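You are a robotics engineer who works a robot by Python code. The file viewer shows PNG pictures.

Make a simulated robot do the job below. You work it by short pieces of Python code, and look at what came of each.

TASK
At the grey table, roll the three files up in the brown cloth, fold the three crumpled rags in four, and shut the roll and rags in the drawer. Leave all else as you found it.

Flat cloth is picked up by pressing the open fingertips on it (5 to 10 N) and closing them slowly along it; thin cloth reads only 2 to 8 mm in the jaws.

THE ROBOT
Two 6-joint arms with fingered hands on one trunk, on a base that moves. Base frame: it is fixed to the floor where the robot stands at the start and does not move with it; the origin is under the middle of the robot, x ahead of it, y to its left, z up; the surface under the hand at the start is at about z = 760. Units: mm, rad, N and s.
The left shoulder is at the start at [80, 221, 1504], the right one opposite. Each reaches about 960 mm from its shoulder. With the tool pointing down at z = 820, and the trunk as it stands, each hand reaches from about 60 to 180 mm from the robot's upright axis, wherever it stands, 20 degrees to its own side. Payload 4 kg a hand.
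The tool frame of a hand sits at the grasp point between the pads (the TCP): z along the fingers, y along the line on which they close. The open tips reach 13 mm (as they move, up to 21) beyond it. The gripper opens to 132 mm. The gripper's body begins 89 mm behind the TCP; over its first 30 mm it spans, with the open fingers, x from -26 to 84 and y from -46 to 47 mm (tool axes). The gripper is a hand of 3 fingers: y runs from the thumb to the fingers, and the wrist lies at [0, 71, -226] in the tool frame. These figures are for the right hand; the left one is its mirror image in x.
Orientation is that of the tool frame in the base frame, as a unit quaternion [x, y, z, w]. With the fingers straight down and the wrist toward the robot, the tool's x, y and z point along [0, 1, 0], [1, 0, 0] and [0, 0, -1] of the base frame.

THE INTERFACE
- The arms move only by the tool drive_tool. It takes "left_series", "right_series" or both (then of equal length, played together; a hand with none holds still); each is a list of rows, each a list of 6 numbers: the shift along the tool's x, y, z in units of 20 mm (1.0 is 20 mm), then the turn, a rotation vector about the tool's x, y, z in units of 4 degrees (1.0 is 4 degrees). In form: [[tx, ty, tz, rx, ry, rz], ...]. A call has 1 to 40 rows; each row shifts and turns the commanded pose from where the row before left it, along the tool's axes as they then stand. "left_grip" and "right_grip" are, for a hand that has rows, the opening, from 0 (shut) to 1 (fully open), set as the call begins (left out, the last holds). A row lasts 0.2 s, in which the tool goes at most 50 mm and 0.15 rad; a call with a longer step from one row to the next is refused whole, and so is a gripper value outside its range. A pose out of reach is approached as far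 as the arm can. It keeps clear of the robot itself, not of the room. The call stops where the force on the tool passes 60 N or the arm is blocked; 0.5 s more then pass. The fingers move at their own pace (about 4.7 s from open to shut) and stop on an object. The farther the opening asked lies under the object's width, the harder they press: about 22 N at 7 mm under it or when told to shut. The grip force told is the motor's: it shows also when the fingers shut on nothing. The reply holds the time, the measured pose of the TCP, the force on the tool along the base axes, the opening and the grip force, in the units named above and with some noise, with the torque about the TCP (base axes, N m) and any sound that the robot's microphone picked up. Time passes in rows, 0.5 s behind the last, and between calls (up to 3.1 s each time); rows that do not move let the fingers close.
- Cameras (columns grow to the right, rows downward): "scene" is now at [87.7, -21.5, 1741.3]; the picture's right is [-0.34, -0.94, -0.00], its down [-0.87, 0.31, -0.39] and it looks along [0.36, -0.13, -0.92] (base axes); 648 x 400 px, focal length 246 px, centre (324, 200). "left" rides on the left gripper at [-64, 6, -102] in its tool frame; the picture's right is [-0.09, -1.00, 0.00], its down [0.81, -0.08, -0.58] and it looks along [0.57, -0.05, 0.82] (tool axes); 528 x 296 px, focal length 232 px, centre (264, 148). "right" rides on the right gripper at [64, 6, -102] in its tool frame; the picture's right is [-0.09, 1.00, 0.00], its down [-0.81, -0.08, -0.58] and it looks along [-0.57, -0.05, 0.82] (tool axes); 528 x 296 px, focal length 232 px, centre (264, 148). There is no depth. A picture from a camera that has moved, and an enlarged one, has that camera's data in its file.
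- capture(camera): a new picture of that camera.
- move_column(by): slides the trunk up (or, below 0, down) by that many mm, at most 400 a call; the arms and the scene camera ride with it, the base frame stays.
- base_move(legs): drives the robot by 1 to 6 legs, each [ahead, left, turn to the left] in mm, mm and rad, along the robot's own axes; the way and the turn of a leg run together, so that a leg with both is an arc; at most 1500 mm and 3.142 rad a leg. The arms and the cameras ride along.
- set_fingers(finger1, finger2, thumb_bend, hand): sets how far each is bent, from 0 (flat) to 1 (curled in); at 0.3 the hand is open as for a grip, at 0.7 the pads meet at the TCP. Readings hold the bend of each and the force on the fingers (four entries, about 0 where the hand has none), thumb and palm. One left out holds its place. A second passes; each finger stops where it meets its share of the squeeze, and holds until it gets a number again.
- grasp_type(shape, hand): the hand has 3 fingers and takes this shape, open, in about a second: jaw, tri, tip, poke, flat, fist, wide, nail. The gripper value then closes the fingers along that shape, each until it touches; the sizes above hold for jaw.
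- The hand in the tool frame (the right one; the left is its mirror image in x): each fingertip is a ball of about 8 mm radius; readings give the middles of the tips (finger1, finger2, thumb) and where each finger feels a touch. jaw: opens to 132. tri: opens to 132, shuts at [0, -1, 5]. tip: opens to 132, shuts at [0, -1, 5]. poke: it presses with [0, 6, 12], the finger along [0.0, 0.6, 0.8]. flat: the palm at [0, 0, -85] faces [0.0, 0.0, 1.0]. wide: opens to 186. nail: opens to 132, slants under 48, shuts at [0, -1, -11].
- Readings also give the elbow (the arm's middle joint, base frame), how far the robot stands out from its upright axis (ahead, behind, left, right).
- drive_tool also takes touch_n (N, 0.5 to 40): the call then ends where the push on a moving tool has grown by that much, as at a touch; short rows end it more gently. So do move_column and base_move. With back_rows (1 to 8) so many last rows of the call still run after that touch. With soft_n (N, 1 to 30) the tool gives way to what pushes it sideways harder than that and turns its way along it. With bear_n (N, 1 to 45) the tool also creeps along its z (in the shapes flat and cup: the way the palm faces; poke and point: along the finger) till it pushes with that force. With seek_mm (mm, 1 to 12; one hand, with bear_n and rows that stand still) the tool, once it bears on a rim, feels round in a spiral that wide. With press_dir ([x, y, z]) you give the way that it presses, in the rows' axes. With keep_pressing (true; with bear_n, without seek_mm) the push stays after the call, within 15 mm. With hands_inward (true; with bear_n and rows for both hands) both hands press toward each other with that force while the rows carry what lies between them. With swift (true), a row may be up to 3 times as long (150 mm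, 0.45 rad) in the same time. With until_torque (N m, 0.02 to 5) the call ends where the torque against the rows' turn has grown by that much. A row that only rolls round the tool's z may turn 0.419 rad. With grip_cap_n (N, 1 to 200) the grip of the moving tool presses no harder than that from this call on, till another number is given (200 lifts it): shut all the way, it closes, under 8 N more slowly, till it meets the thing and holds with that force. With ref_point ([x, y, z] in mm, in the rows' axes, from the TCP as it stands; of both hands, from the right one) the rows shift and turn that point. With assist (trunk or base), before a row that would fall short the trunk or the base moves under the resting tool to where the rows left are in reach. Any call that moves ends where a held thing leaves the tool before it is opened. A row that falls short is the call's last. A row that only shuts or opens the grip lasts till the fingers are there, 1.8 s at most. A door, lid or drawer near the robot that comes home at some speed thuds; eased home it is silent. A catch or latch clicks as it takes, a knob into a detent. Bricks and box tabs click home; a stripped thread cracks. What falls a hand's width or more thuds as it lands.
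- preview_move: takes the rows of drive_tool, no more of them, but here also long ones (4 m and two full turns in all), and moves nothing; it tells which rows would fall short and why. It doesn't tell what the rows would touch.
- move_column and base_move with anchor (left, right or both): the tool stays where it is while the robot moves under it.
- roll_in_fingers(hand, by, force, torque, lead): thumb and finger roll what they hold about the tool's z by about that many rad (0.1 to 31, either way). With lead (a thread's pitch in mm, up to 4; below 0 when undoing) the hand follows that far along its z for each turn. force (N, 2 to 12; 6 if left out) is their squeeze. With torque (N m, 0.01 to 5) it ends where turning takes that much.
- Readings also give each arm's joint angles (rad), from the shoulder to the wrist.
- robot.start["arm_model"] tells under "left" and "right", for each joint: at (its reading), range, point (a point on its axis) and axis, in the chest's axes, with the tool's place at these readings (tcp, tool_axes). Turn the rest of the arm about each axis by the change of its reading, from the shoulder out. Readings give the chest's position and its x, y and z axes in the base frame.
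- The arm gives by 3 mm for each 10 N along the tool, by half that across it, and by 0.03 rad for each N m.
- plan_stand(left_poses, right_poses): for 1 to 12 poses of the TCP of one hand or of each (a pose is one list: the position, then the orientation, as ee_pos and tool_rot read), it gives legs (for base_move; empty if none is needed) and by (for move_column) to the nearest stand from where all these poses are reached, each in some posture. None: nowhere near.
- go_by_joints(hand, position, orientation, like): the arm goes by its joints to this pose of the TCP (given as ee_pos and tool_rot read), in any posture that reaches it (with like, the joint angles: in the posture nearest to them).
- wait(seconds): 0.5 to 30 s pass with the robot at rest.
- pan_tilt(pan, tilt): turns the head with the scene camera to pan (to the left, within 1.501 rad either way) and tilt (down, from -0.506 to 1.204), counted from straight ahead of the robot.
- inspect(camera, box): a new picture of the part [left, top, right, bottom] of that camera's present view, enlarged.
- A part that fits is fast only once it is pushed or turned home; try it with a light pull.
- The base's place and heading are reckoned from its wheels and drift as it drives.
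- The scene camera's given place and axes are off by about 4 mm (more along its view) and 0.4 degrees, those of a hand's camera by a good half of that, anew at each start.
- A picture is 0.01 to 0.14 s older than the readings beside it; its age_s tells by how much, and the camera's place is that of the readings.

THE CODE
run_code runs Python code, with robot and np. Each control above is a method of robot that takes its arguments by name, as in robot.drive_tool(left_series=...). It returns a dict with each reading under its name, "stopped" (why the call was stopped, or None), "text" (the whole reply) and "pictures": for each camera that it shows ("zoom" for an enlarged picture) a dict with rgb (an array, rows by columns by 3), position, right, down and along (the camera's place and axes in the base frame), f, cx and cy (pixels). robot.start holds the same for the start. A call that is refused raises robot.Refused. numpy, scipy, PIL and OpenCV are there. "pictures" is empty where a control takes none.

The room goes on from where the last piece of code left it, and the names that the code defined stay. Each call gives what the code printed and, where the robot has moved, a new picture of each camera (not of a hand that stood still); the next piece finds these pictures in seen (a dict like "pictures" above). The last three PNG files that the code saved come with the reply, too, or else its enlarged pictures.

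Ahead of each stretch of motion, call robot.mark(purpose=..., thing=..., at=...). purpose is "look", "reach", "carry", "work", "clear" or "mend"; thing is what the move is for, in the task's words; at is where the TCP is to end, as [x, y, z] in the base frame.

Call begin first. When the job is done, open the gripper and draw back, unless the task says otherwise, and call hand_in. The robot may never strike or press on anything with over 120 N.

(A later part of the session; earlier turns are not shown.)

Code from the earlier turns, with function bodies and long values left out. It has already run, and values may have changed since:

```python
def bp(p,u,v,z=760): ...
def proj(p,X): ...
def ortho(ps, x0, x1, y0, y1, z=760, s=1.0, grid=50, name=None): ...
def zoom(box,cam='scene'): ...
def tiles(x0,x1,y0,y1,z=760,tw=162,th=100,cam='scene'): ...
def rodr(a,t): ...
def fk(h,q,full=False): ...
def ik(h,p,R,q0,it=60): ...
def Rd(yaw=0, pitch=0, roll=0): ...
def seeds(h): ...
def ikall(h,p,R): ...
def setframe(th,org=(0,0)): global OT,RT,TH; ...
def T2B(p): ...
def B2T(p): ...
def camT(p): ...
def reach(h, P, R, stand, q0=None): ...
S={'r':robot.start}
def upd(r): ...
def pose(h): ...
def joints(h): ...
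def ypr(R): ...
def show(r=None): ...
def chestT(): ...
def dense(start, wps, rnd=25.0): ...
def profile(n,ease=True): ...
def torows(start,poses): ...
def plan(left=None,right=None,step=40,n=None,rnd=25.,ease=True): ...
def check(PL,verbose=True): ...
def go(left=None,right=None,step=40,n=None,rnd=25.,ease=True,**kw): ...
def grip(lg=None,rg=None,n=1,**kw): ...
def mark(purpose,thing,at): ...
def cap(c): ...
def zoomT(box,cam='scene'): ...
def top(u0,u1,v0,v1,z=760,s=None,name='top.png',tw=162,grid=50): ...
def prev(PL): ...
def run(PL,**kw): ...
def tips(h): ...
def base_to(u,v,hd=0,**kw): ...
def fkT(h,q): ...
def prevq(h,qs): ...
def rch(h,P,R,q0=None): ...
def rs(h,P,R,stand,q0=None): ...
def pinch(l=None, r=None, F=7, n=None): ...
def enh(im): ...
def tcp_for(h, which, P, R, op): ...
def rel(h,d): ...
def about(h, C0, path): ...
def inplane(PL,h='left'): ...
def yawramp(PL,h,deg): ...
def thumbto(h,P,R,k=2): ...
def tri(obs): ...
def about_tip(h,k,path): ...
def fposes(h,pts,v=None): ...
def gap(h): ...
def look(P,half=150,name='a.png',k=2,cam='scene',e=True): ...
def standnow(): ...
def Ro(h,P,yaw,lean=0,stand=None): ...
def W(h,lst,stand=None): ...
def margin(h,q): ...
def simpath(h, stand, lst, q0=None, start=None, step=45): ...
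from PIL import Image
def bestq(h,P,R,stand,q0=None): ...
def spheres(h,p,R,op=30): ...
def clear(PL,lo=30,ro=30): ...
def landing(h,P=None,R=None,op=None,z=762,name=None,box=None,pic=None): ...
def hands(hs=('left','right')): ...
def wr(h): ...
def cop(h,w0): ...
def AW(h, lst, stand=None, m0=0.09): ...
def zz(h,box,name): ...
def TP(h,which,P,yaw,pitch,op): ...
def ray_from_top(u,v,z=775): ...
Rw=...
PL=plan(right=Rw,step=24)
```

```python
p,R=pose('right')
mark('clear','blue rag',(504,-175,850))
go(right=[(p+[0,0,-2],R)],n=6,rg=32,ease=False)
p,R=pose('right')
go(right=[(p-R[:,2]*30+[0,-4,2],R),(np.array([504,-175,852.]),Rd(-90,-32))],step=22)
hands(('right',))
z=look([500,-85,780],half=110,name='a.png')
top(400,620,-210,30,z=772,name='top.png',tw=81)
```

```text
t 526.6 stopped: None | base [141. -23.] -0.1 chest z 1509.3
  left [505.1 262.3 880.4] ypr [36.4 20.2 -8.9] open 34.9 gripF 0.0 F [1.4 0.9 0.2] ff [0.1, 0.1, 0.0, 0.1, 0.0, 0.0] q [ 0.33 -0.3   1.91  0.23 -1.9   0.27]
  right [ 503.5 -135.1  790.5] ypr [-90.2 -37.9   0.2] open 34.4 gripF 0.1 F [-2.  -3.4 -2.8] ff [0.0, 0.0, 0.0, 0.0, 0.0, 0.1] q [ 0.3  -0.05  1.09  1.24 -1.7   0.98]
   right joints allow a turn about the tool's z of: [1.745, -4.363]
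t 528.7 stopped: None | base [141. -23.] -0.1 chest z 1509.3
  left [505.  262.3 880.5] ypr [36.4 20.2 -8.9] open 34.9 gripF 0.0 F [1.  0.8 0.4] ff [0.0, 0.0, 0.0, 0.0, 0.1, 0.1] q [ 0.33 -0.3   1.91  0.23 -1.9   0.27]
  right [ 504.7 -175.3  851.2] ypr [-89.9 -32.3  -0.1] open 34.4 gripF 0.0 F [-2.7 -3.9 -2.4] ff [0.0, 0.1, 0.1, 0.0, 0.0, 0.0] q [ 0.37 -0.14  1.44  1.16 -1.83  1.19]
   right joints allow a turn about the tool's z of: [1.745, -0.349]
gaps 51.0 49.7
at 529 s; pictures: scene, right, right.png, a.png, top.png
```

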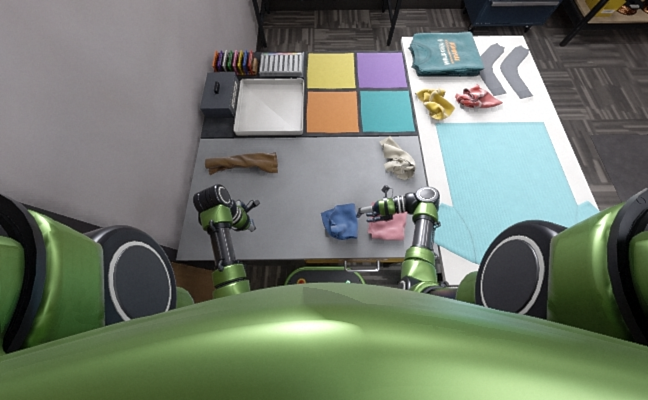

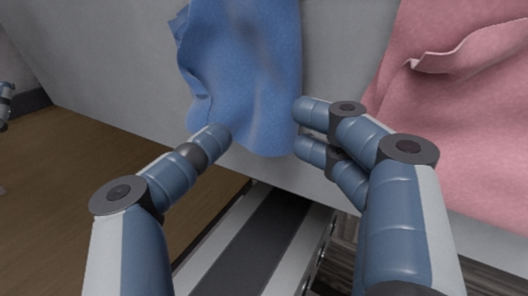

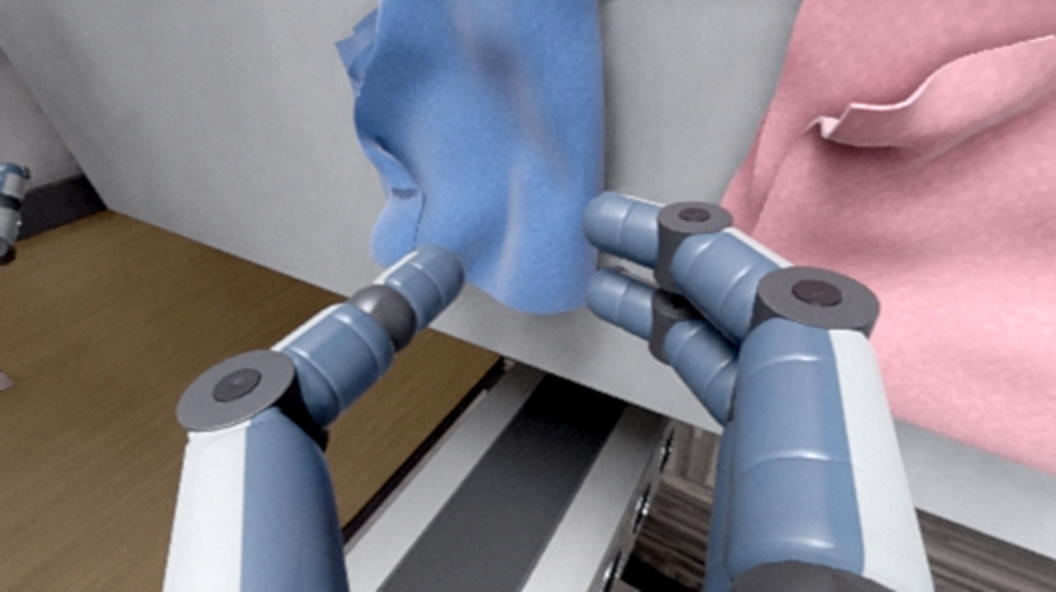

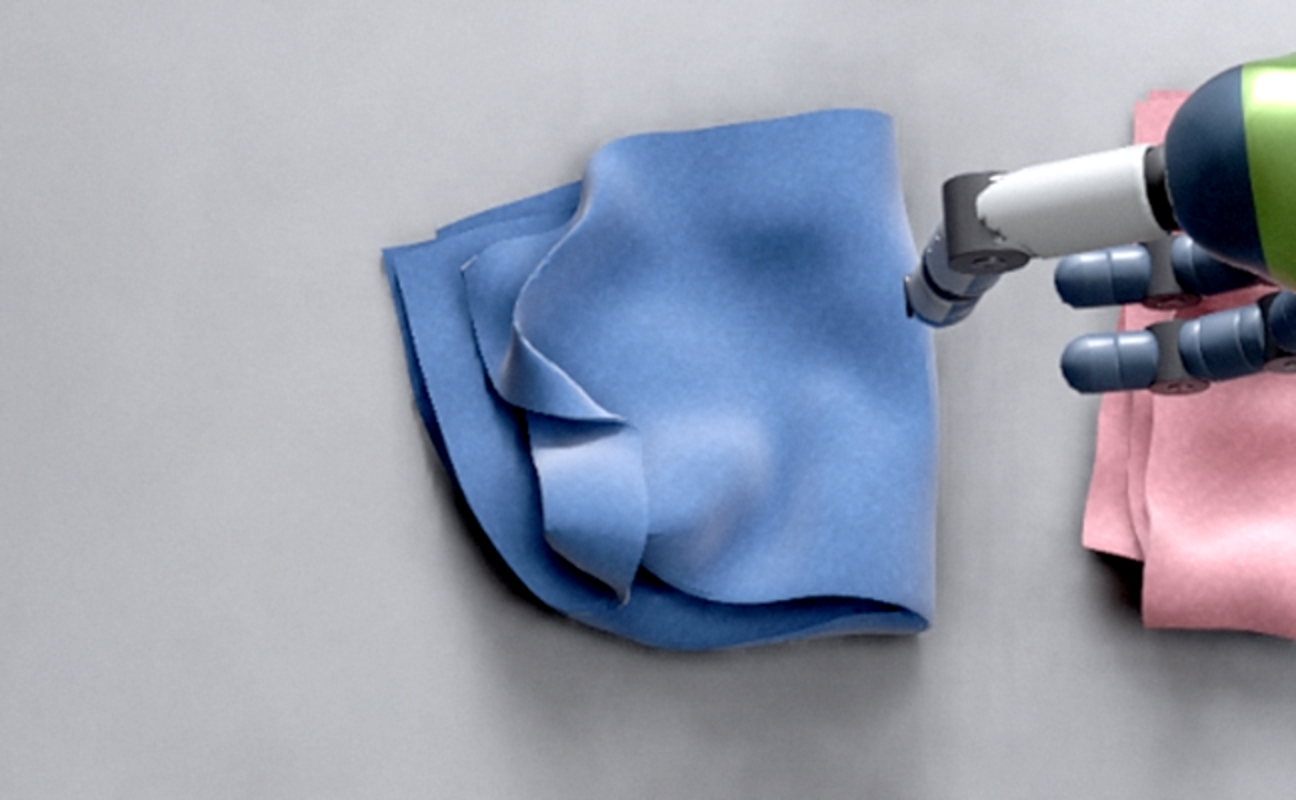

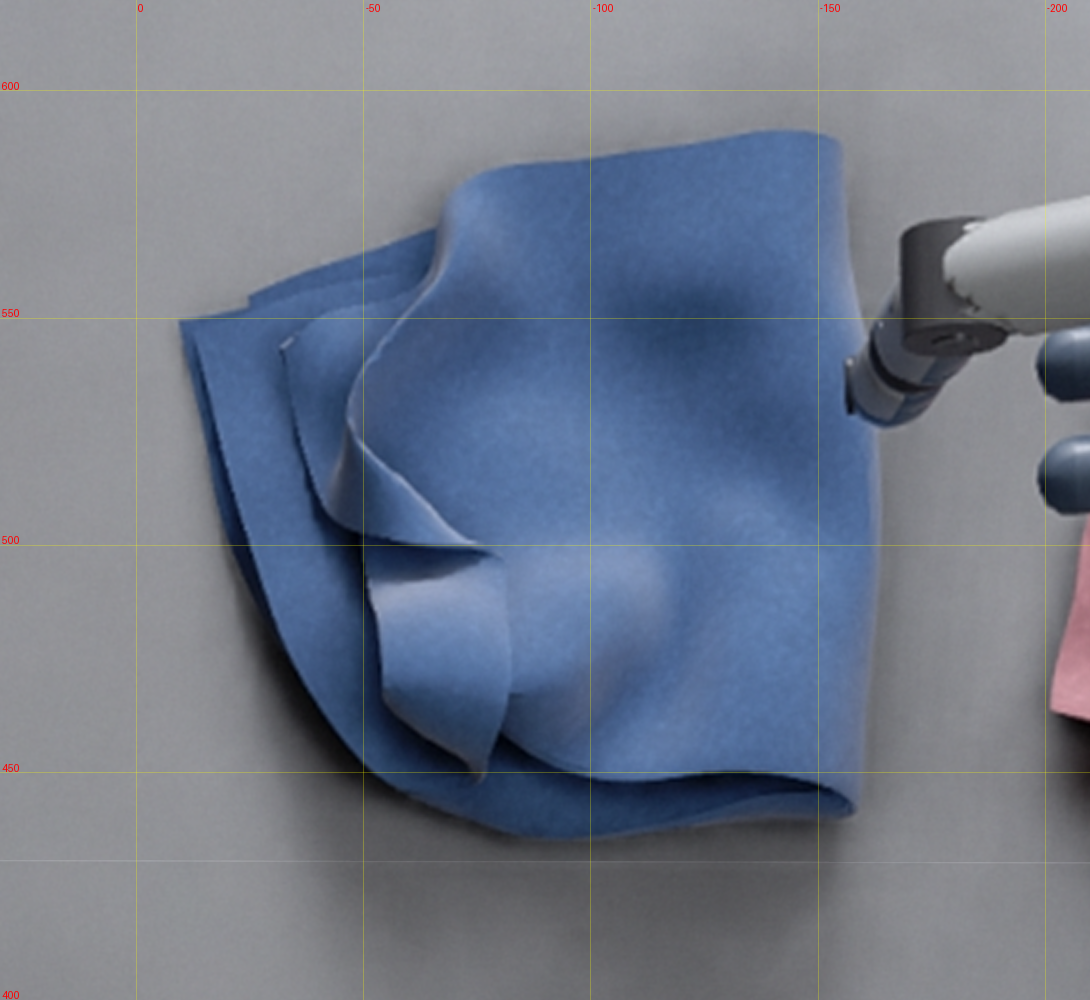

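```python
Rp=S['right_pic']
zr=zz('right',[150,0,330,170],'r2.png')
print('ear',tri([(z,626/2,421/2),(Rp,418/2,190/2)]))
print('corner',tri([(z,384/2,248/2),(Rp,336/2,42/2)]))
zl=cap('left');Image.fromarray(enh(zl['rgb'])).resize((1056,592)).save('left.png')
z1=look([490,-55,780],half=60,name='a.png')
```

```text
ear (array([491.3, -76.8, 794.9]), [1.9, 1.9])
corner (array([549.2, -10.7, 765.8]), [2.5, 2.5])
at 529 s; pictures: r2.png, left.png, a.png
```

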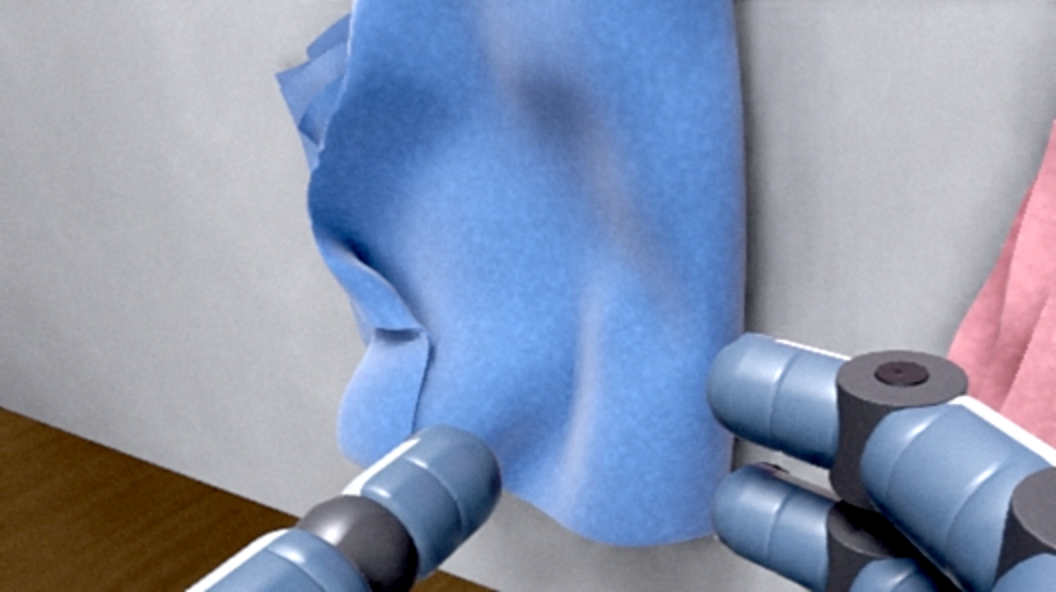

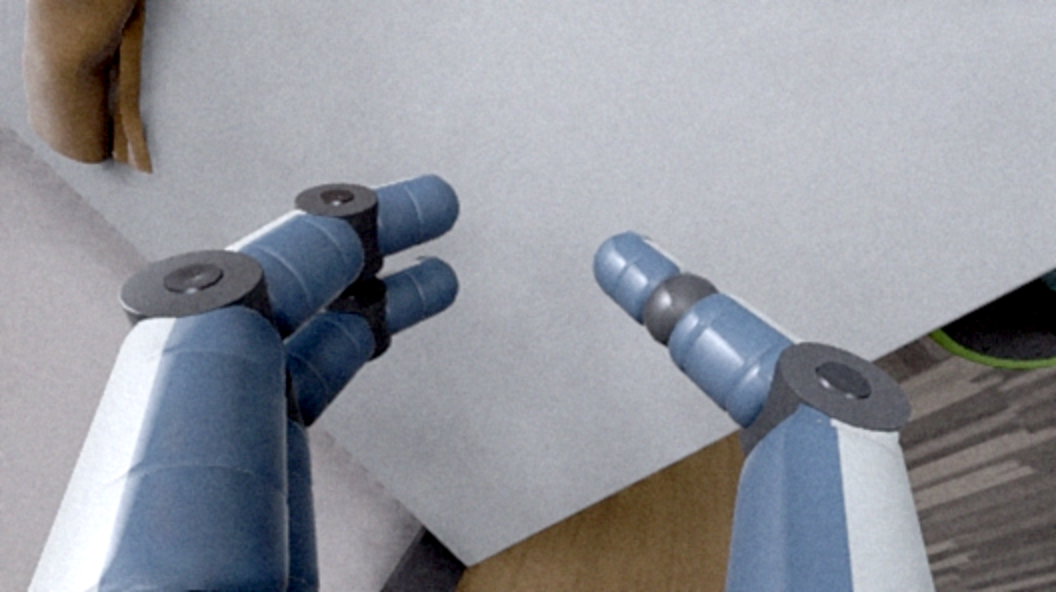

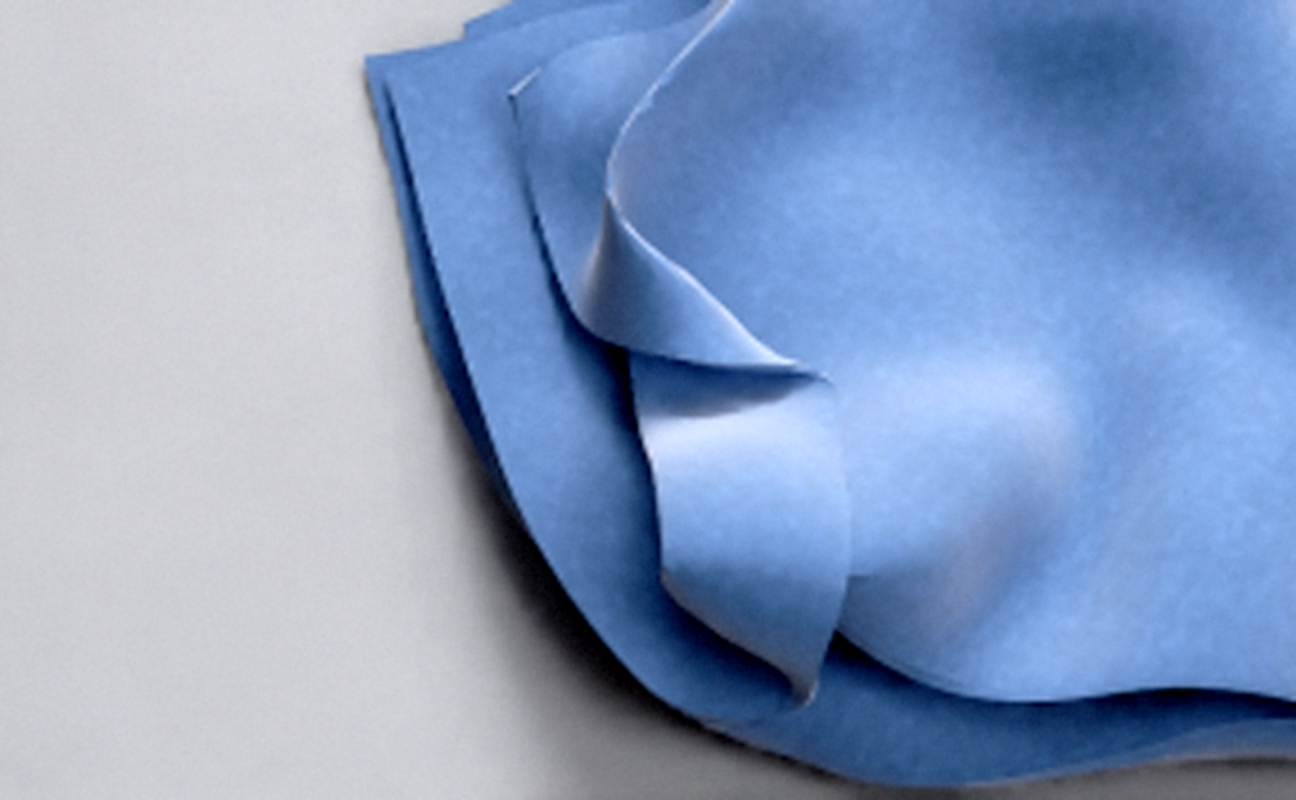

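```python
Rr=Rd(-90,-30);Rl=Rd(85,-30)
pr=tcp_for('right','f',(505,-136,798),Rr,4)
fm=np.array([555,-41,0.])   # finger pair middle; near finger on the flap
pl=tcp_for('left','f',(fm[0],fm[1],805),Rl,34)
PL=plan(left=[(np.array([535,110,870.]),Rd(62,-8,0)),(pl+[0,25,22],Rl),(pl,Rl)],right=[(np.array([504,-150,835.]),Rr),(pr+[0,0,8],Rr)],step=40)
print(pr,pl,len(PL['left']),prev(PL),clear(PL,34,6))
print(clear({'left':[(pl+[0,0,-28],Rl)],'right':[(pr+[0,0,-20],Rr)]},34,6))
```

```text
[ 505.         -129.42993834  807.2203194 ] [553.29519509 -60.48600933 821.7203194 ] 13 [] [333 315 294 271 241 212 183 153 124  97  70  49  37]
[37]
at 529 s; pictures: scene
```

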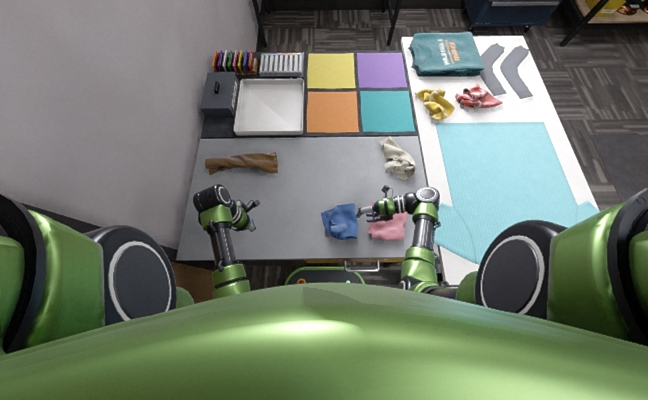

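```python
mark('mend','blue rag',pl)
run(PL,rg=6)
landing('left',z=770,name='left.png')
hands(('right',))
print(np.round(tips('left')),np.round(tips('right')))
```

```text
t 531.8 stopped: None | base [141. -23.] -0.1 chest z 1509.3
  left [553.7 -60.3 821.8] ypr [ 85.1 -29.9  -0.1] open 34.9 gripF 0.1 F [1.1 2.7 3.3] ff [0.1, 0.1, 0.1, 0.0, 0.0, 0.0] q [-0.24  0.02  1.2   1.28 -1.31  1.28]
  right [ 505.7 -129.6  815.2] ypr [-89.8 -29.8   0.1] open 6.3 gripF 0.0 F [-1.6 -3.  -2.8] ff [0.0, 0.1, 0.1, 0.1, 0.0, 0.0] q [ 0.2  -0.14  1.35  1.17 -1.63  1.16]
   left joints allow a turn about the tool's z of: [4.712, -1.222] | right joints allow a turn about the tool's z of: [1.571, -1.047]
gaps 51.0 24.4
[[567. -42. 805.]
 [544. -41. 805.]
 [551. -85. 831.]] [[ 518. -137.  805.]
 [ 494. -137.  805.]
 [ 505. -117.  818.]]
at 532 s; pictures: scene, right, left, left.png, right.png
```

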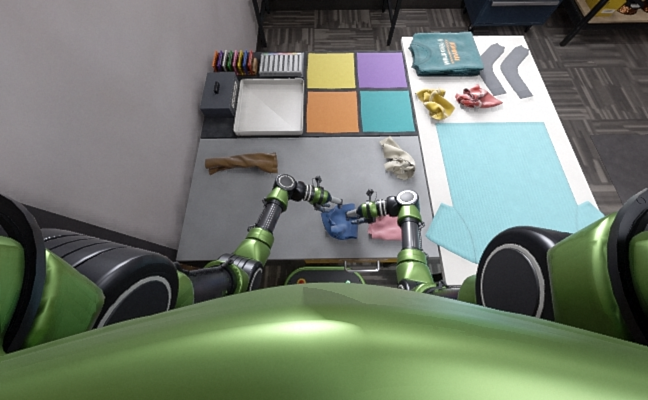

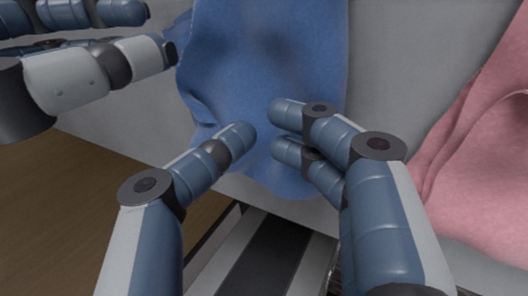

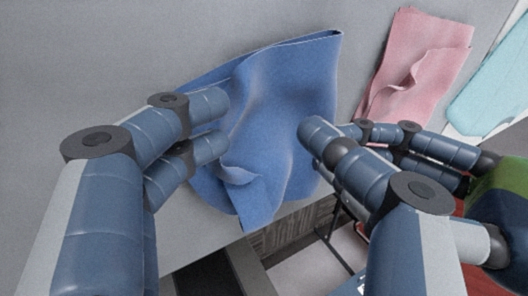

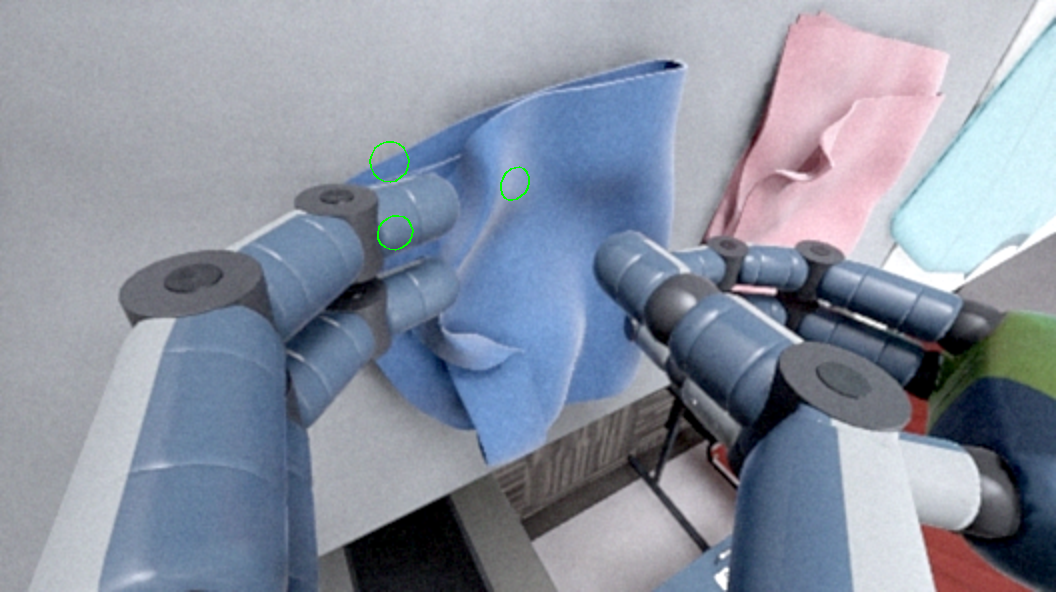

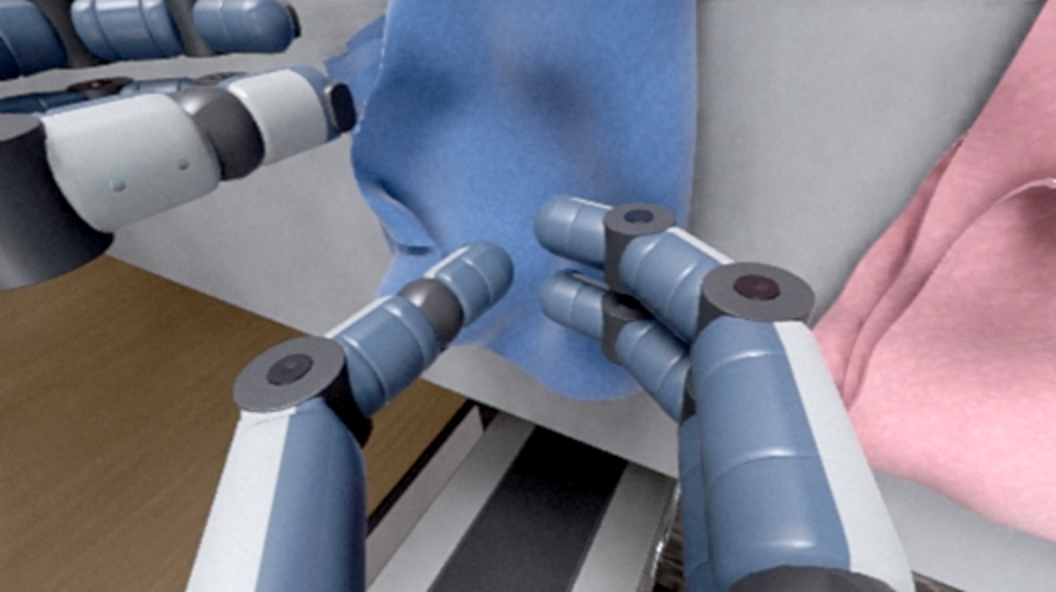

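```python
Rr=Rd(-90,-20);Rl=Rd(85,-18)
pr=tcp_for('right','f',(503,-138,782),Rr,6)
pl=tcp_for('left','f',(553,-40,785),Rl,34)
PL=plan(left=[(pl,Rl)],right=[(pr,Rr)],n=3);print(clear(PL,34,6),prev(PL))
mark('mend','blue rag',pl+[0,0,-10])
run(PL)
go(right=[(pr+[0,0,-14],Rr)],n=7,ease=False,touch_n=4)
go(left=[(pl+[0,0,-16],Rl)],n=8,ease=False,touch_n=3)
print(np.round(tips('left'),1),np.round(tips('right'),1))
hands()
z=look([520,-60,780],half=100,name='a.png')
```

```text
[30 23 17] []
t 533.6 stopped: None | base [141. -23.] -0.1 chest z 1509.3
  left [551.8 -62.9 797.2] ypr [ 84.9 -18.   -0. ] open 34.9 gripF 0.0 F [1.  1.7 2.8] ff [0.0, 0.1, 0.1, 0.0, 0.0, 0.0] q [-0.35  0.04  1.21  1.09 -1.18  1.42]
  right [ 502.8 -129.1  790.2] ypr [-90.2 -20.   -0.4] open 6.3 gripF 0.1 F [-2.3 -4.1 -1.9] ff [0.0, 0.1, 0.0, 0.0, 0.0, 0.1] q [ 0.1  -0.17  1.38  1.04 -1.48  1.22]
   left joints allow a turn about the tool's z of: [4.887, -1.047] | right joints allow a turn about the tool's z of: [1.396, -4.712]
t 535.7 stopped: stopped in row 7 (right hand): the force on the tool changed by as much as was asked; the commanded pose now lies on the row's line, as far along as the tool got | base [141. -23.] -0.1 chest z 1509.2
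  left [551.8 -62.2 796.7] ypr [ 84.9 -18.   -0. ] open 34.9 gripF 0.1 F [0.8 2.1 2.7] ff [0.0, 0.0, 0.0, 0.1, 0.0, 0.1] q [-0.35  0.04  1.21  1.09 -1.18  1.41]
  right [ 502.8 -129.2  780.1] ypr [-90.1 -20.    0.1] open 6.3 gripF 0.1 F [0.  0.9 1.3] ff [0.1, 0.0, 0.1, 0.1, 0.1, 0.0] q [ 0.1  -0.16  1.34  1.05 -1.46  1.18]
   right joints allow a turn about the tool's z of: [1.396, -4.538] | stopped in row 7 (right hand): the force on the tool changed by as much as was asked; the commanded pose now lies on the row's line, as far along as the tool got
t 538.0 stopped: stopped in row 8 (left hand): the force on the tool changed by as much as was asked; the commanded pose now lies on the row's line, as far along as the tool got | base [141. -23.] -0.1 chest z 1509.2
  left [550.9 -62.8 785. ] ypr [ 84.9 -17.9  -0. ] open 34.2 gripF 0.0 F [-0.1  0.8  2.2] ff [0.1, 0.0, 0.0, 0.1, 0.1, 0.0] q [-0.35  0.05  1.15  1.1  -1.16  1.38]
  right [ 502.6 -128.6  781. ] ypr [-90.1 -20.    0.1] open 5.7 gripF 0.1 F [0.7 0.7 2.6] ff [0.0, 0.0, 0.0, 0.0, 0.1, 0.0] q [ 0.1  -0.16  1.34  1.05 -1.46  1.19]
   left joints allow a turn about the tool's z of: [4.887, -1.047] | stopped in row 8 (left hand): the force on the tool changed by as much as was asked; the commanded pose now lies on the row's line, as far along as the tool got
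[[564.5 -41.9 772.9]
 [540.8 -40.7 772.8]
 [548.1 -89.  789.3]] [[ 514.8 -137.9  772.3]
 [ 490.9 -137.3  771.6]
 [ 502.3 -115.3  781.7]]
gaps 50.6 24.4
at 538 s; pictures: scene, right, left, left.png, right.png, a.png
```

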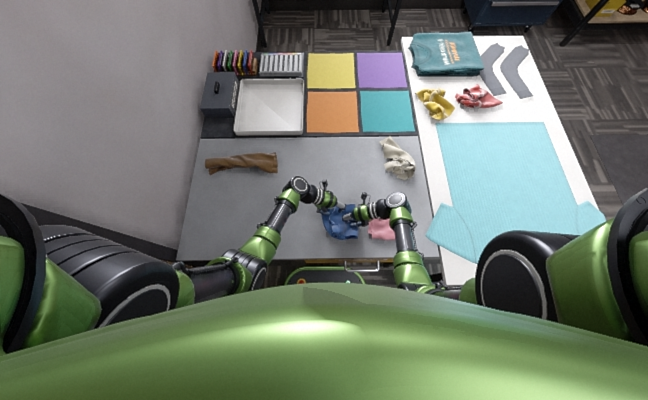

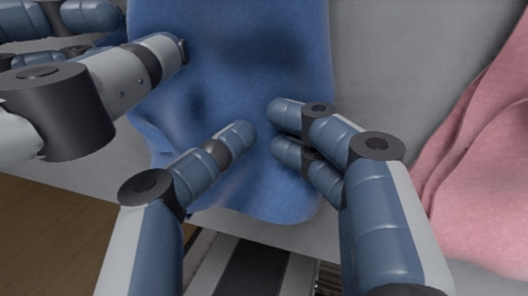

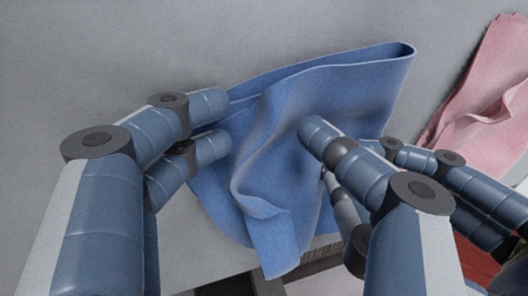

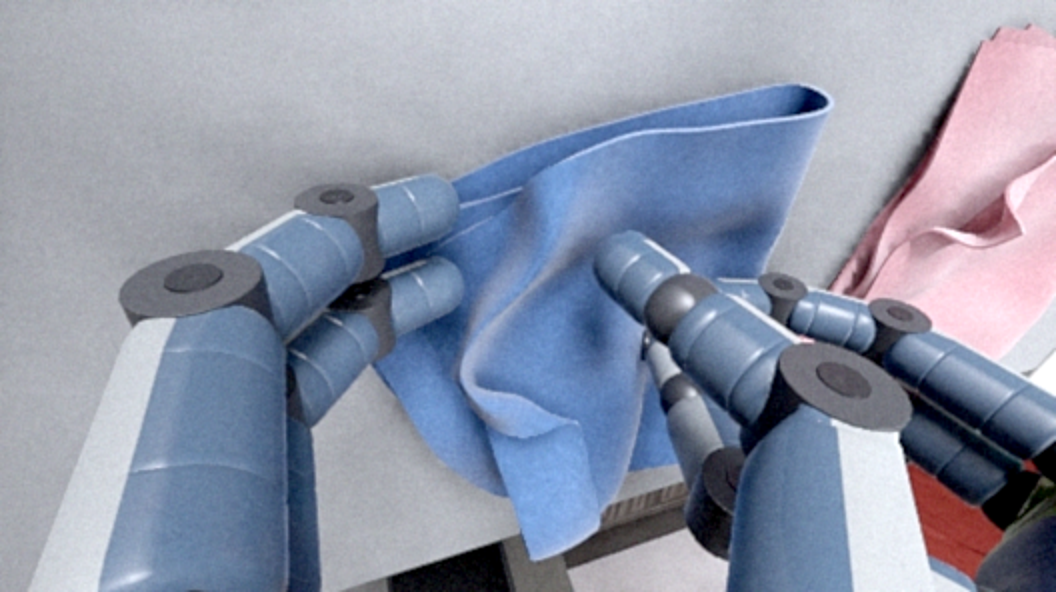

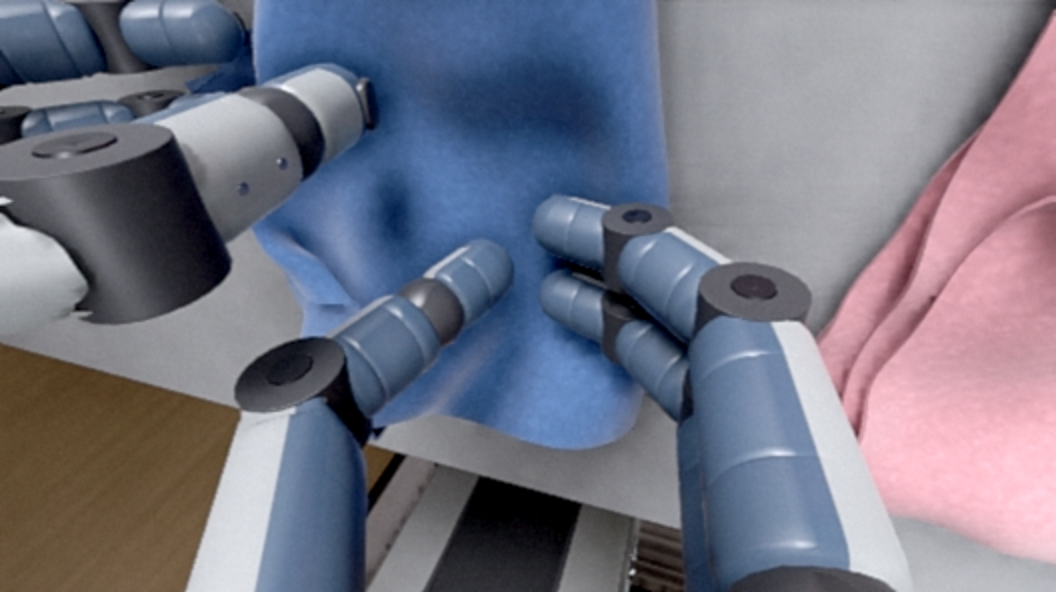

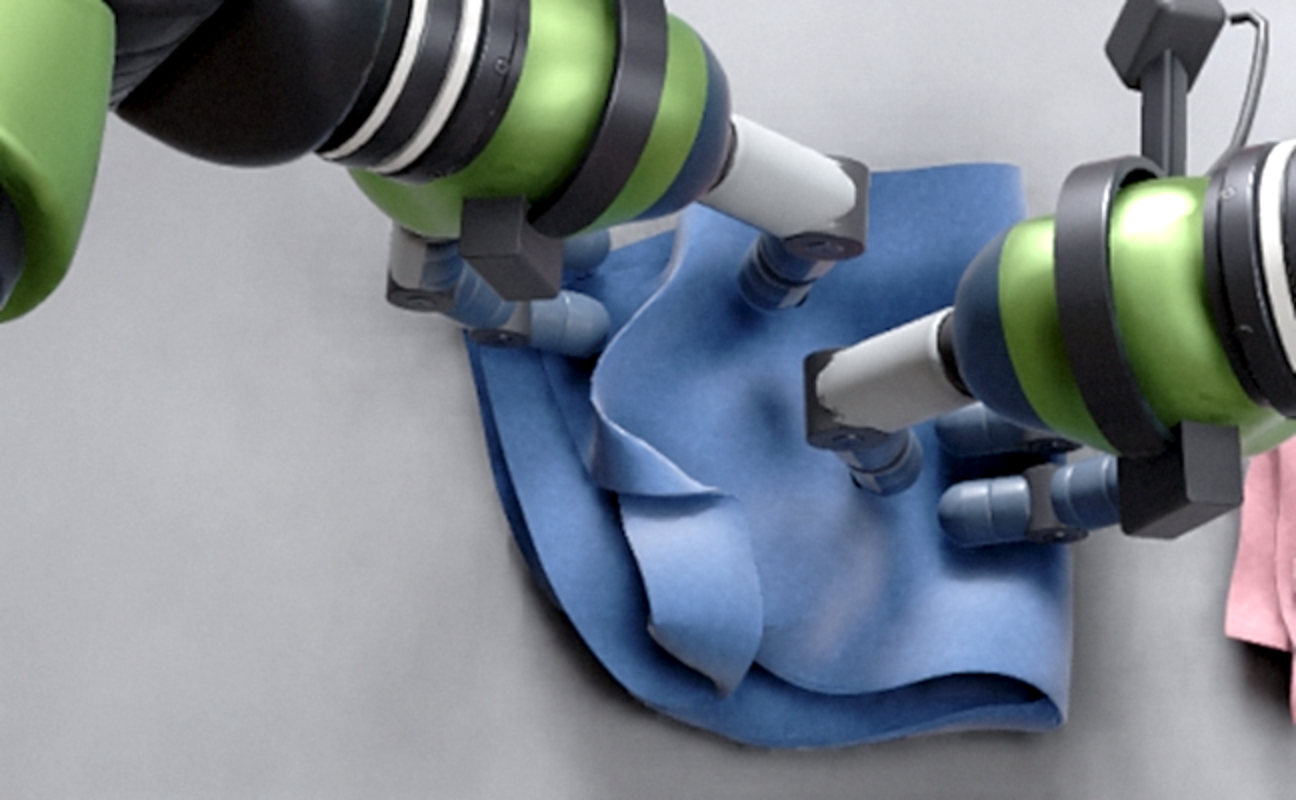

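```python
p,R=pose('left')
dn=[float(x) for x in R.T@np.array([0,0,-1.])]
PL={'left':[(p,R)]*2+[(p+np.array([22,44,0.])*i/9,R) for i in range(1,10)]}
mark('mend','blue rag',PL['left'][-1][0])
run(PL,bear_n=3,press_dir=dn)
print(np.round(tips('left'),1))
hands()
z=look([520,-60,780],half=100,name='a.png')
```

```text
t 540.9 stopped: None | base [141. -23.] -0.1 chest z 1509.3
  left [572.8 -18.8 783.2] ypr [ 84.9 -18.   -0. ] open 34.4 gripF 0.0 F [0.1 0.2 0.6] ff [0.0, 0.0, 0.1, 0.1, 0.0, 0.0] q [-0.22  0.08  1.11  1.08 -1.27  1.3 ]
  right [ 502.5 -128.5  780.8] ypr [-90.1 -20.    0.1] open 6.5 gripF 0.0 F [0.2 0.  1.7] ff [0.1, 0.0, 0.1, 0.0, 0.1, 0.0] q [ 0.1  -0.16  1.34  1.05 -1.46  1.19]
   left joints allow a turn about the tool's z of: [4.887, -1.222]
[[586.3   2.1 771. ]
 [563.6   5.8 769.7]
 [569.9 -44.9 787.5]]
gaps 52.0 24.4
at 541 s; pictures: scene, left, left.png, right.png, a.png
```

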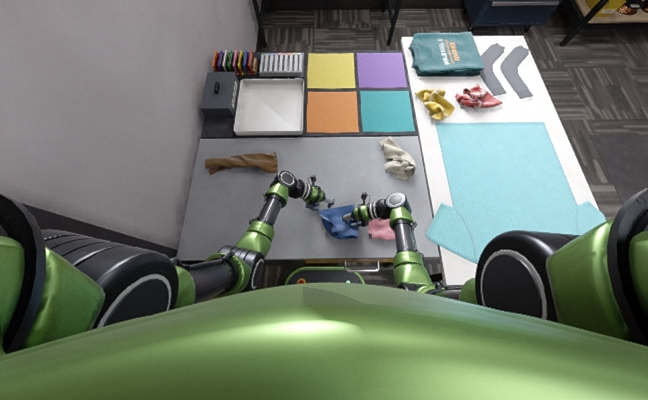

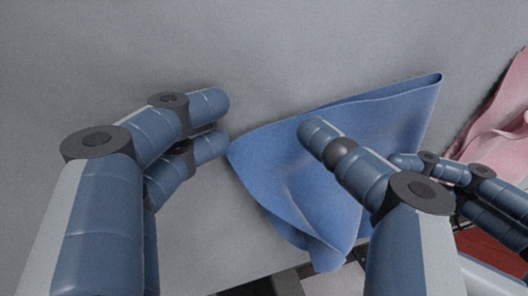

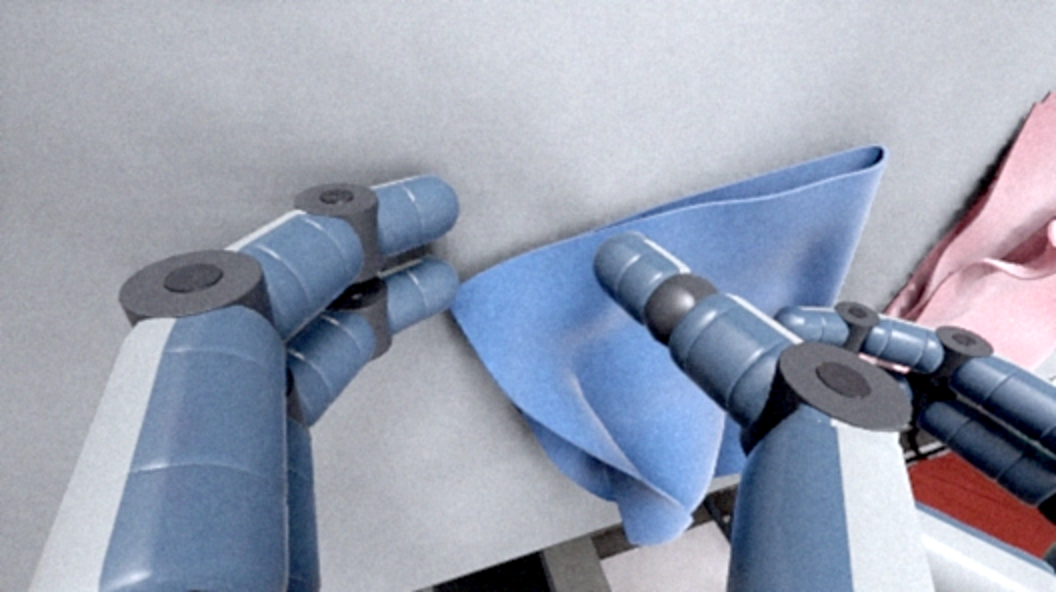

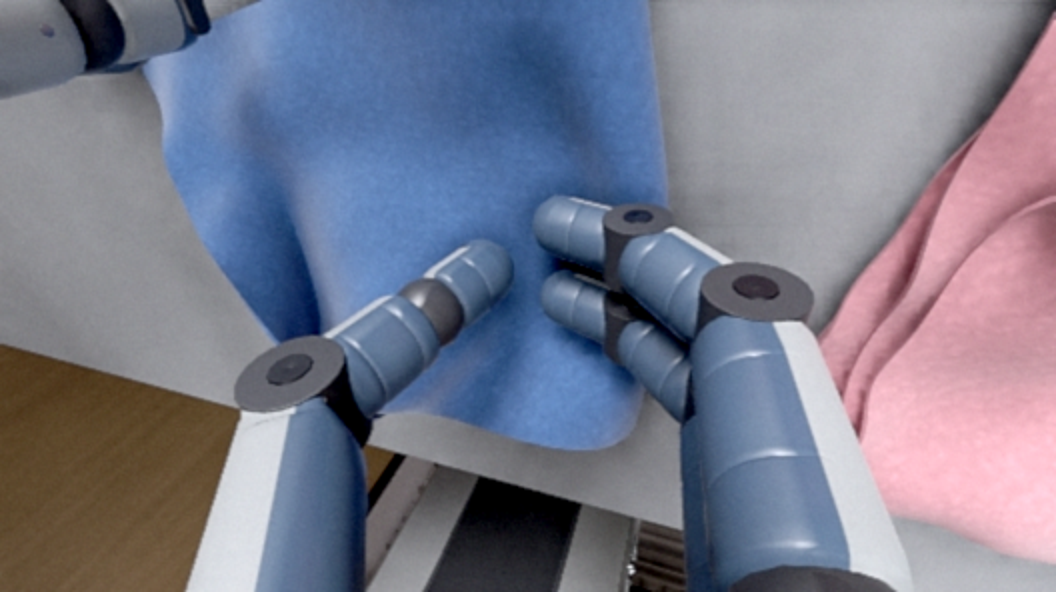

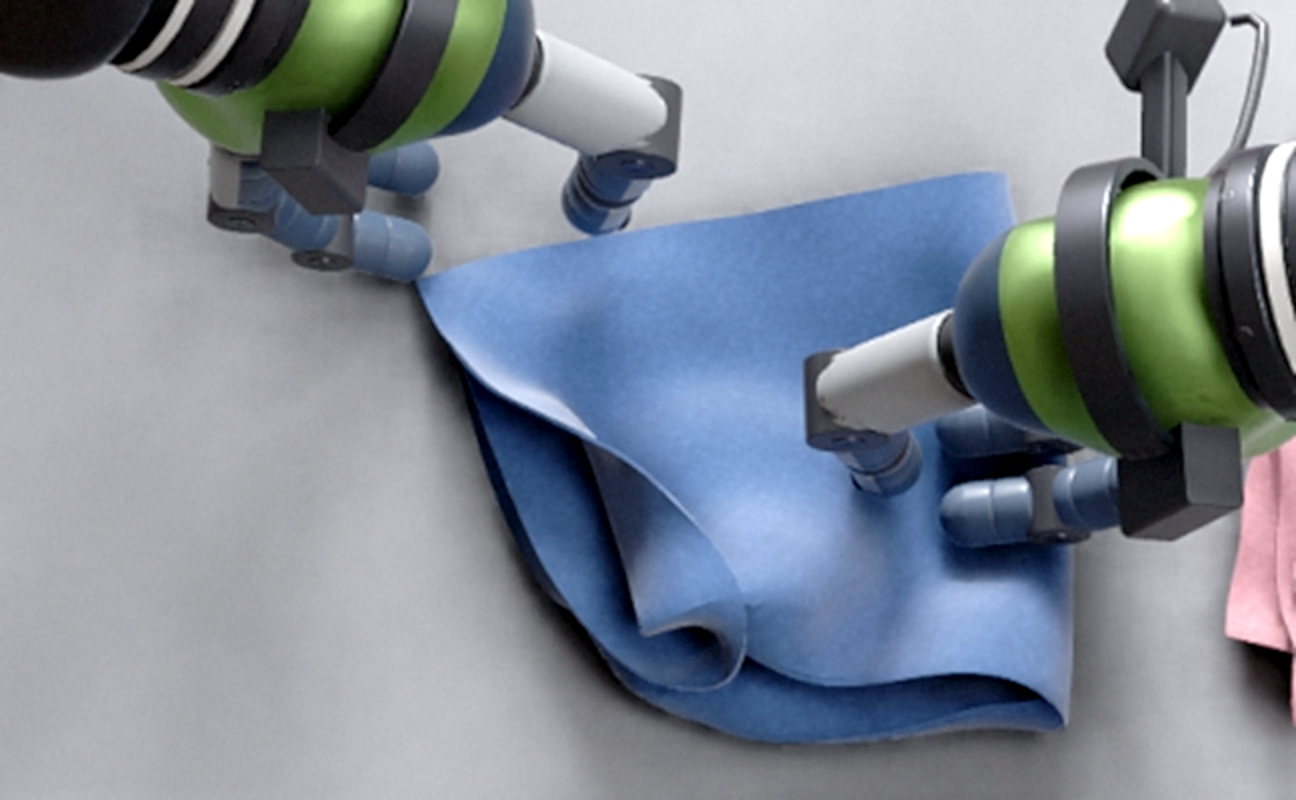

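```python
p,R=pose('left');p2,R2=pose('right')
Rr=Rd(-95,-20)
Lw=[(p+[3,6,30],R),(np.array([575,-70,860.]),Rd(70,-16)),(np.array([565,-150,860.]),Rd(60,-15))]
Rw=[(p2+[0,-3,32],R2),(np.array([490,-230,850.]),Rd(-92,-20)),(np.array([478,-335,835.]),Rr)]
PL=plan(left=Lw,right=Rw,step=36)
print(len(PL['left']),prev(PL),clear(PL,34,6))
mark('mend','pink rag',(478,-335,835))
run(PL)
hands()
z=look([520,-280,775],half=120,name='a.png')
```

```text
9 [] [ 65  74  87  99 110 118 123 127 130]
t 543.2 stopped: None | base [141. -23.] -0.1 chest z 1509.3
  left [ 565.4 -150.9  860. ] ypr [ 60.3 -14.8   0.3] open 34.4 gripF 0.1 F [-0.2  0.2  0. ] ff [0.0, 0.0, 0.1, 0.0, 0.1, 0.1] q [-0.53  0.28  1.11  0.96 -1.46  1.43]
  right [ 477.9 -335.1  835.1] ypr [-95.  -20.    0.1] open 7.3 gripF 0.0 F [-0.4  0.   0.2] ff [0.0, 0.0, 0.1, 0.0, 0.0, 0.0] q [ 0.76 -0.08  1.44  0.84 -2.01  1.  ]
   left joints allow a turn about the tool's z of: [4.712, -1.222] | right joints allow a turn about the tool's z of: [1.92, 0.0]
gaps 51.3 24.4
at 543 s; pictures: scene, right, left, left.png, right.png, a.png
```

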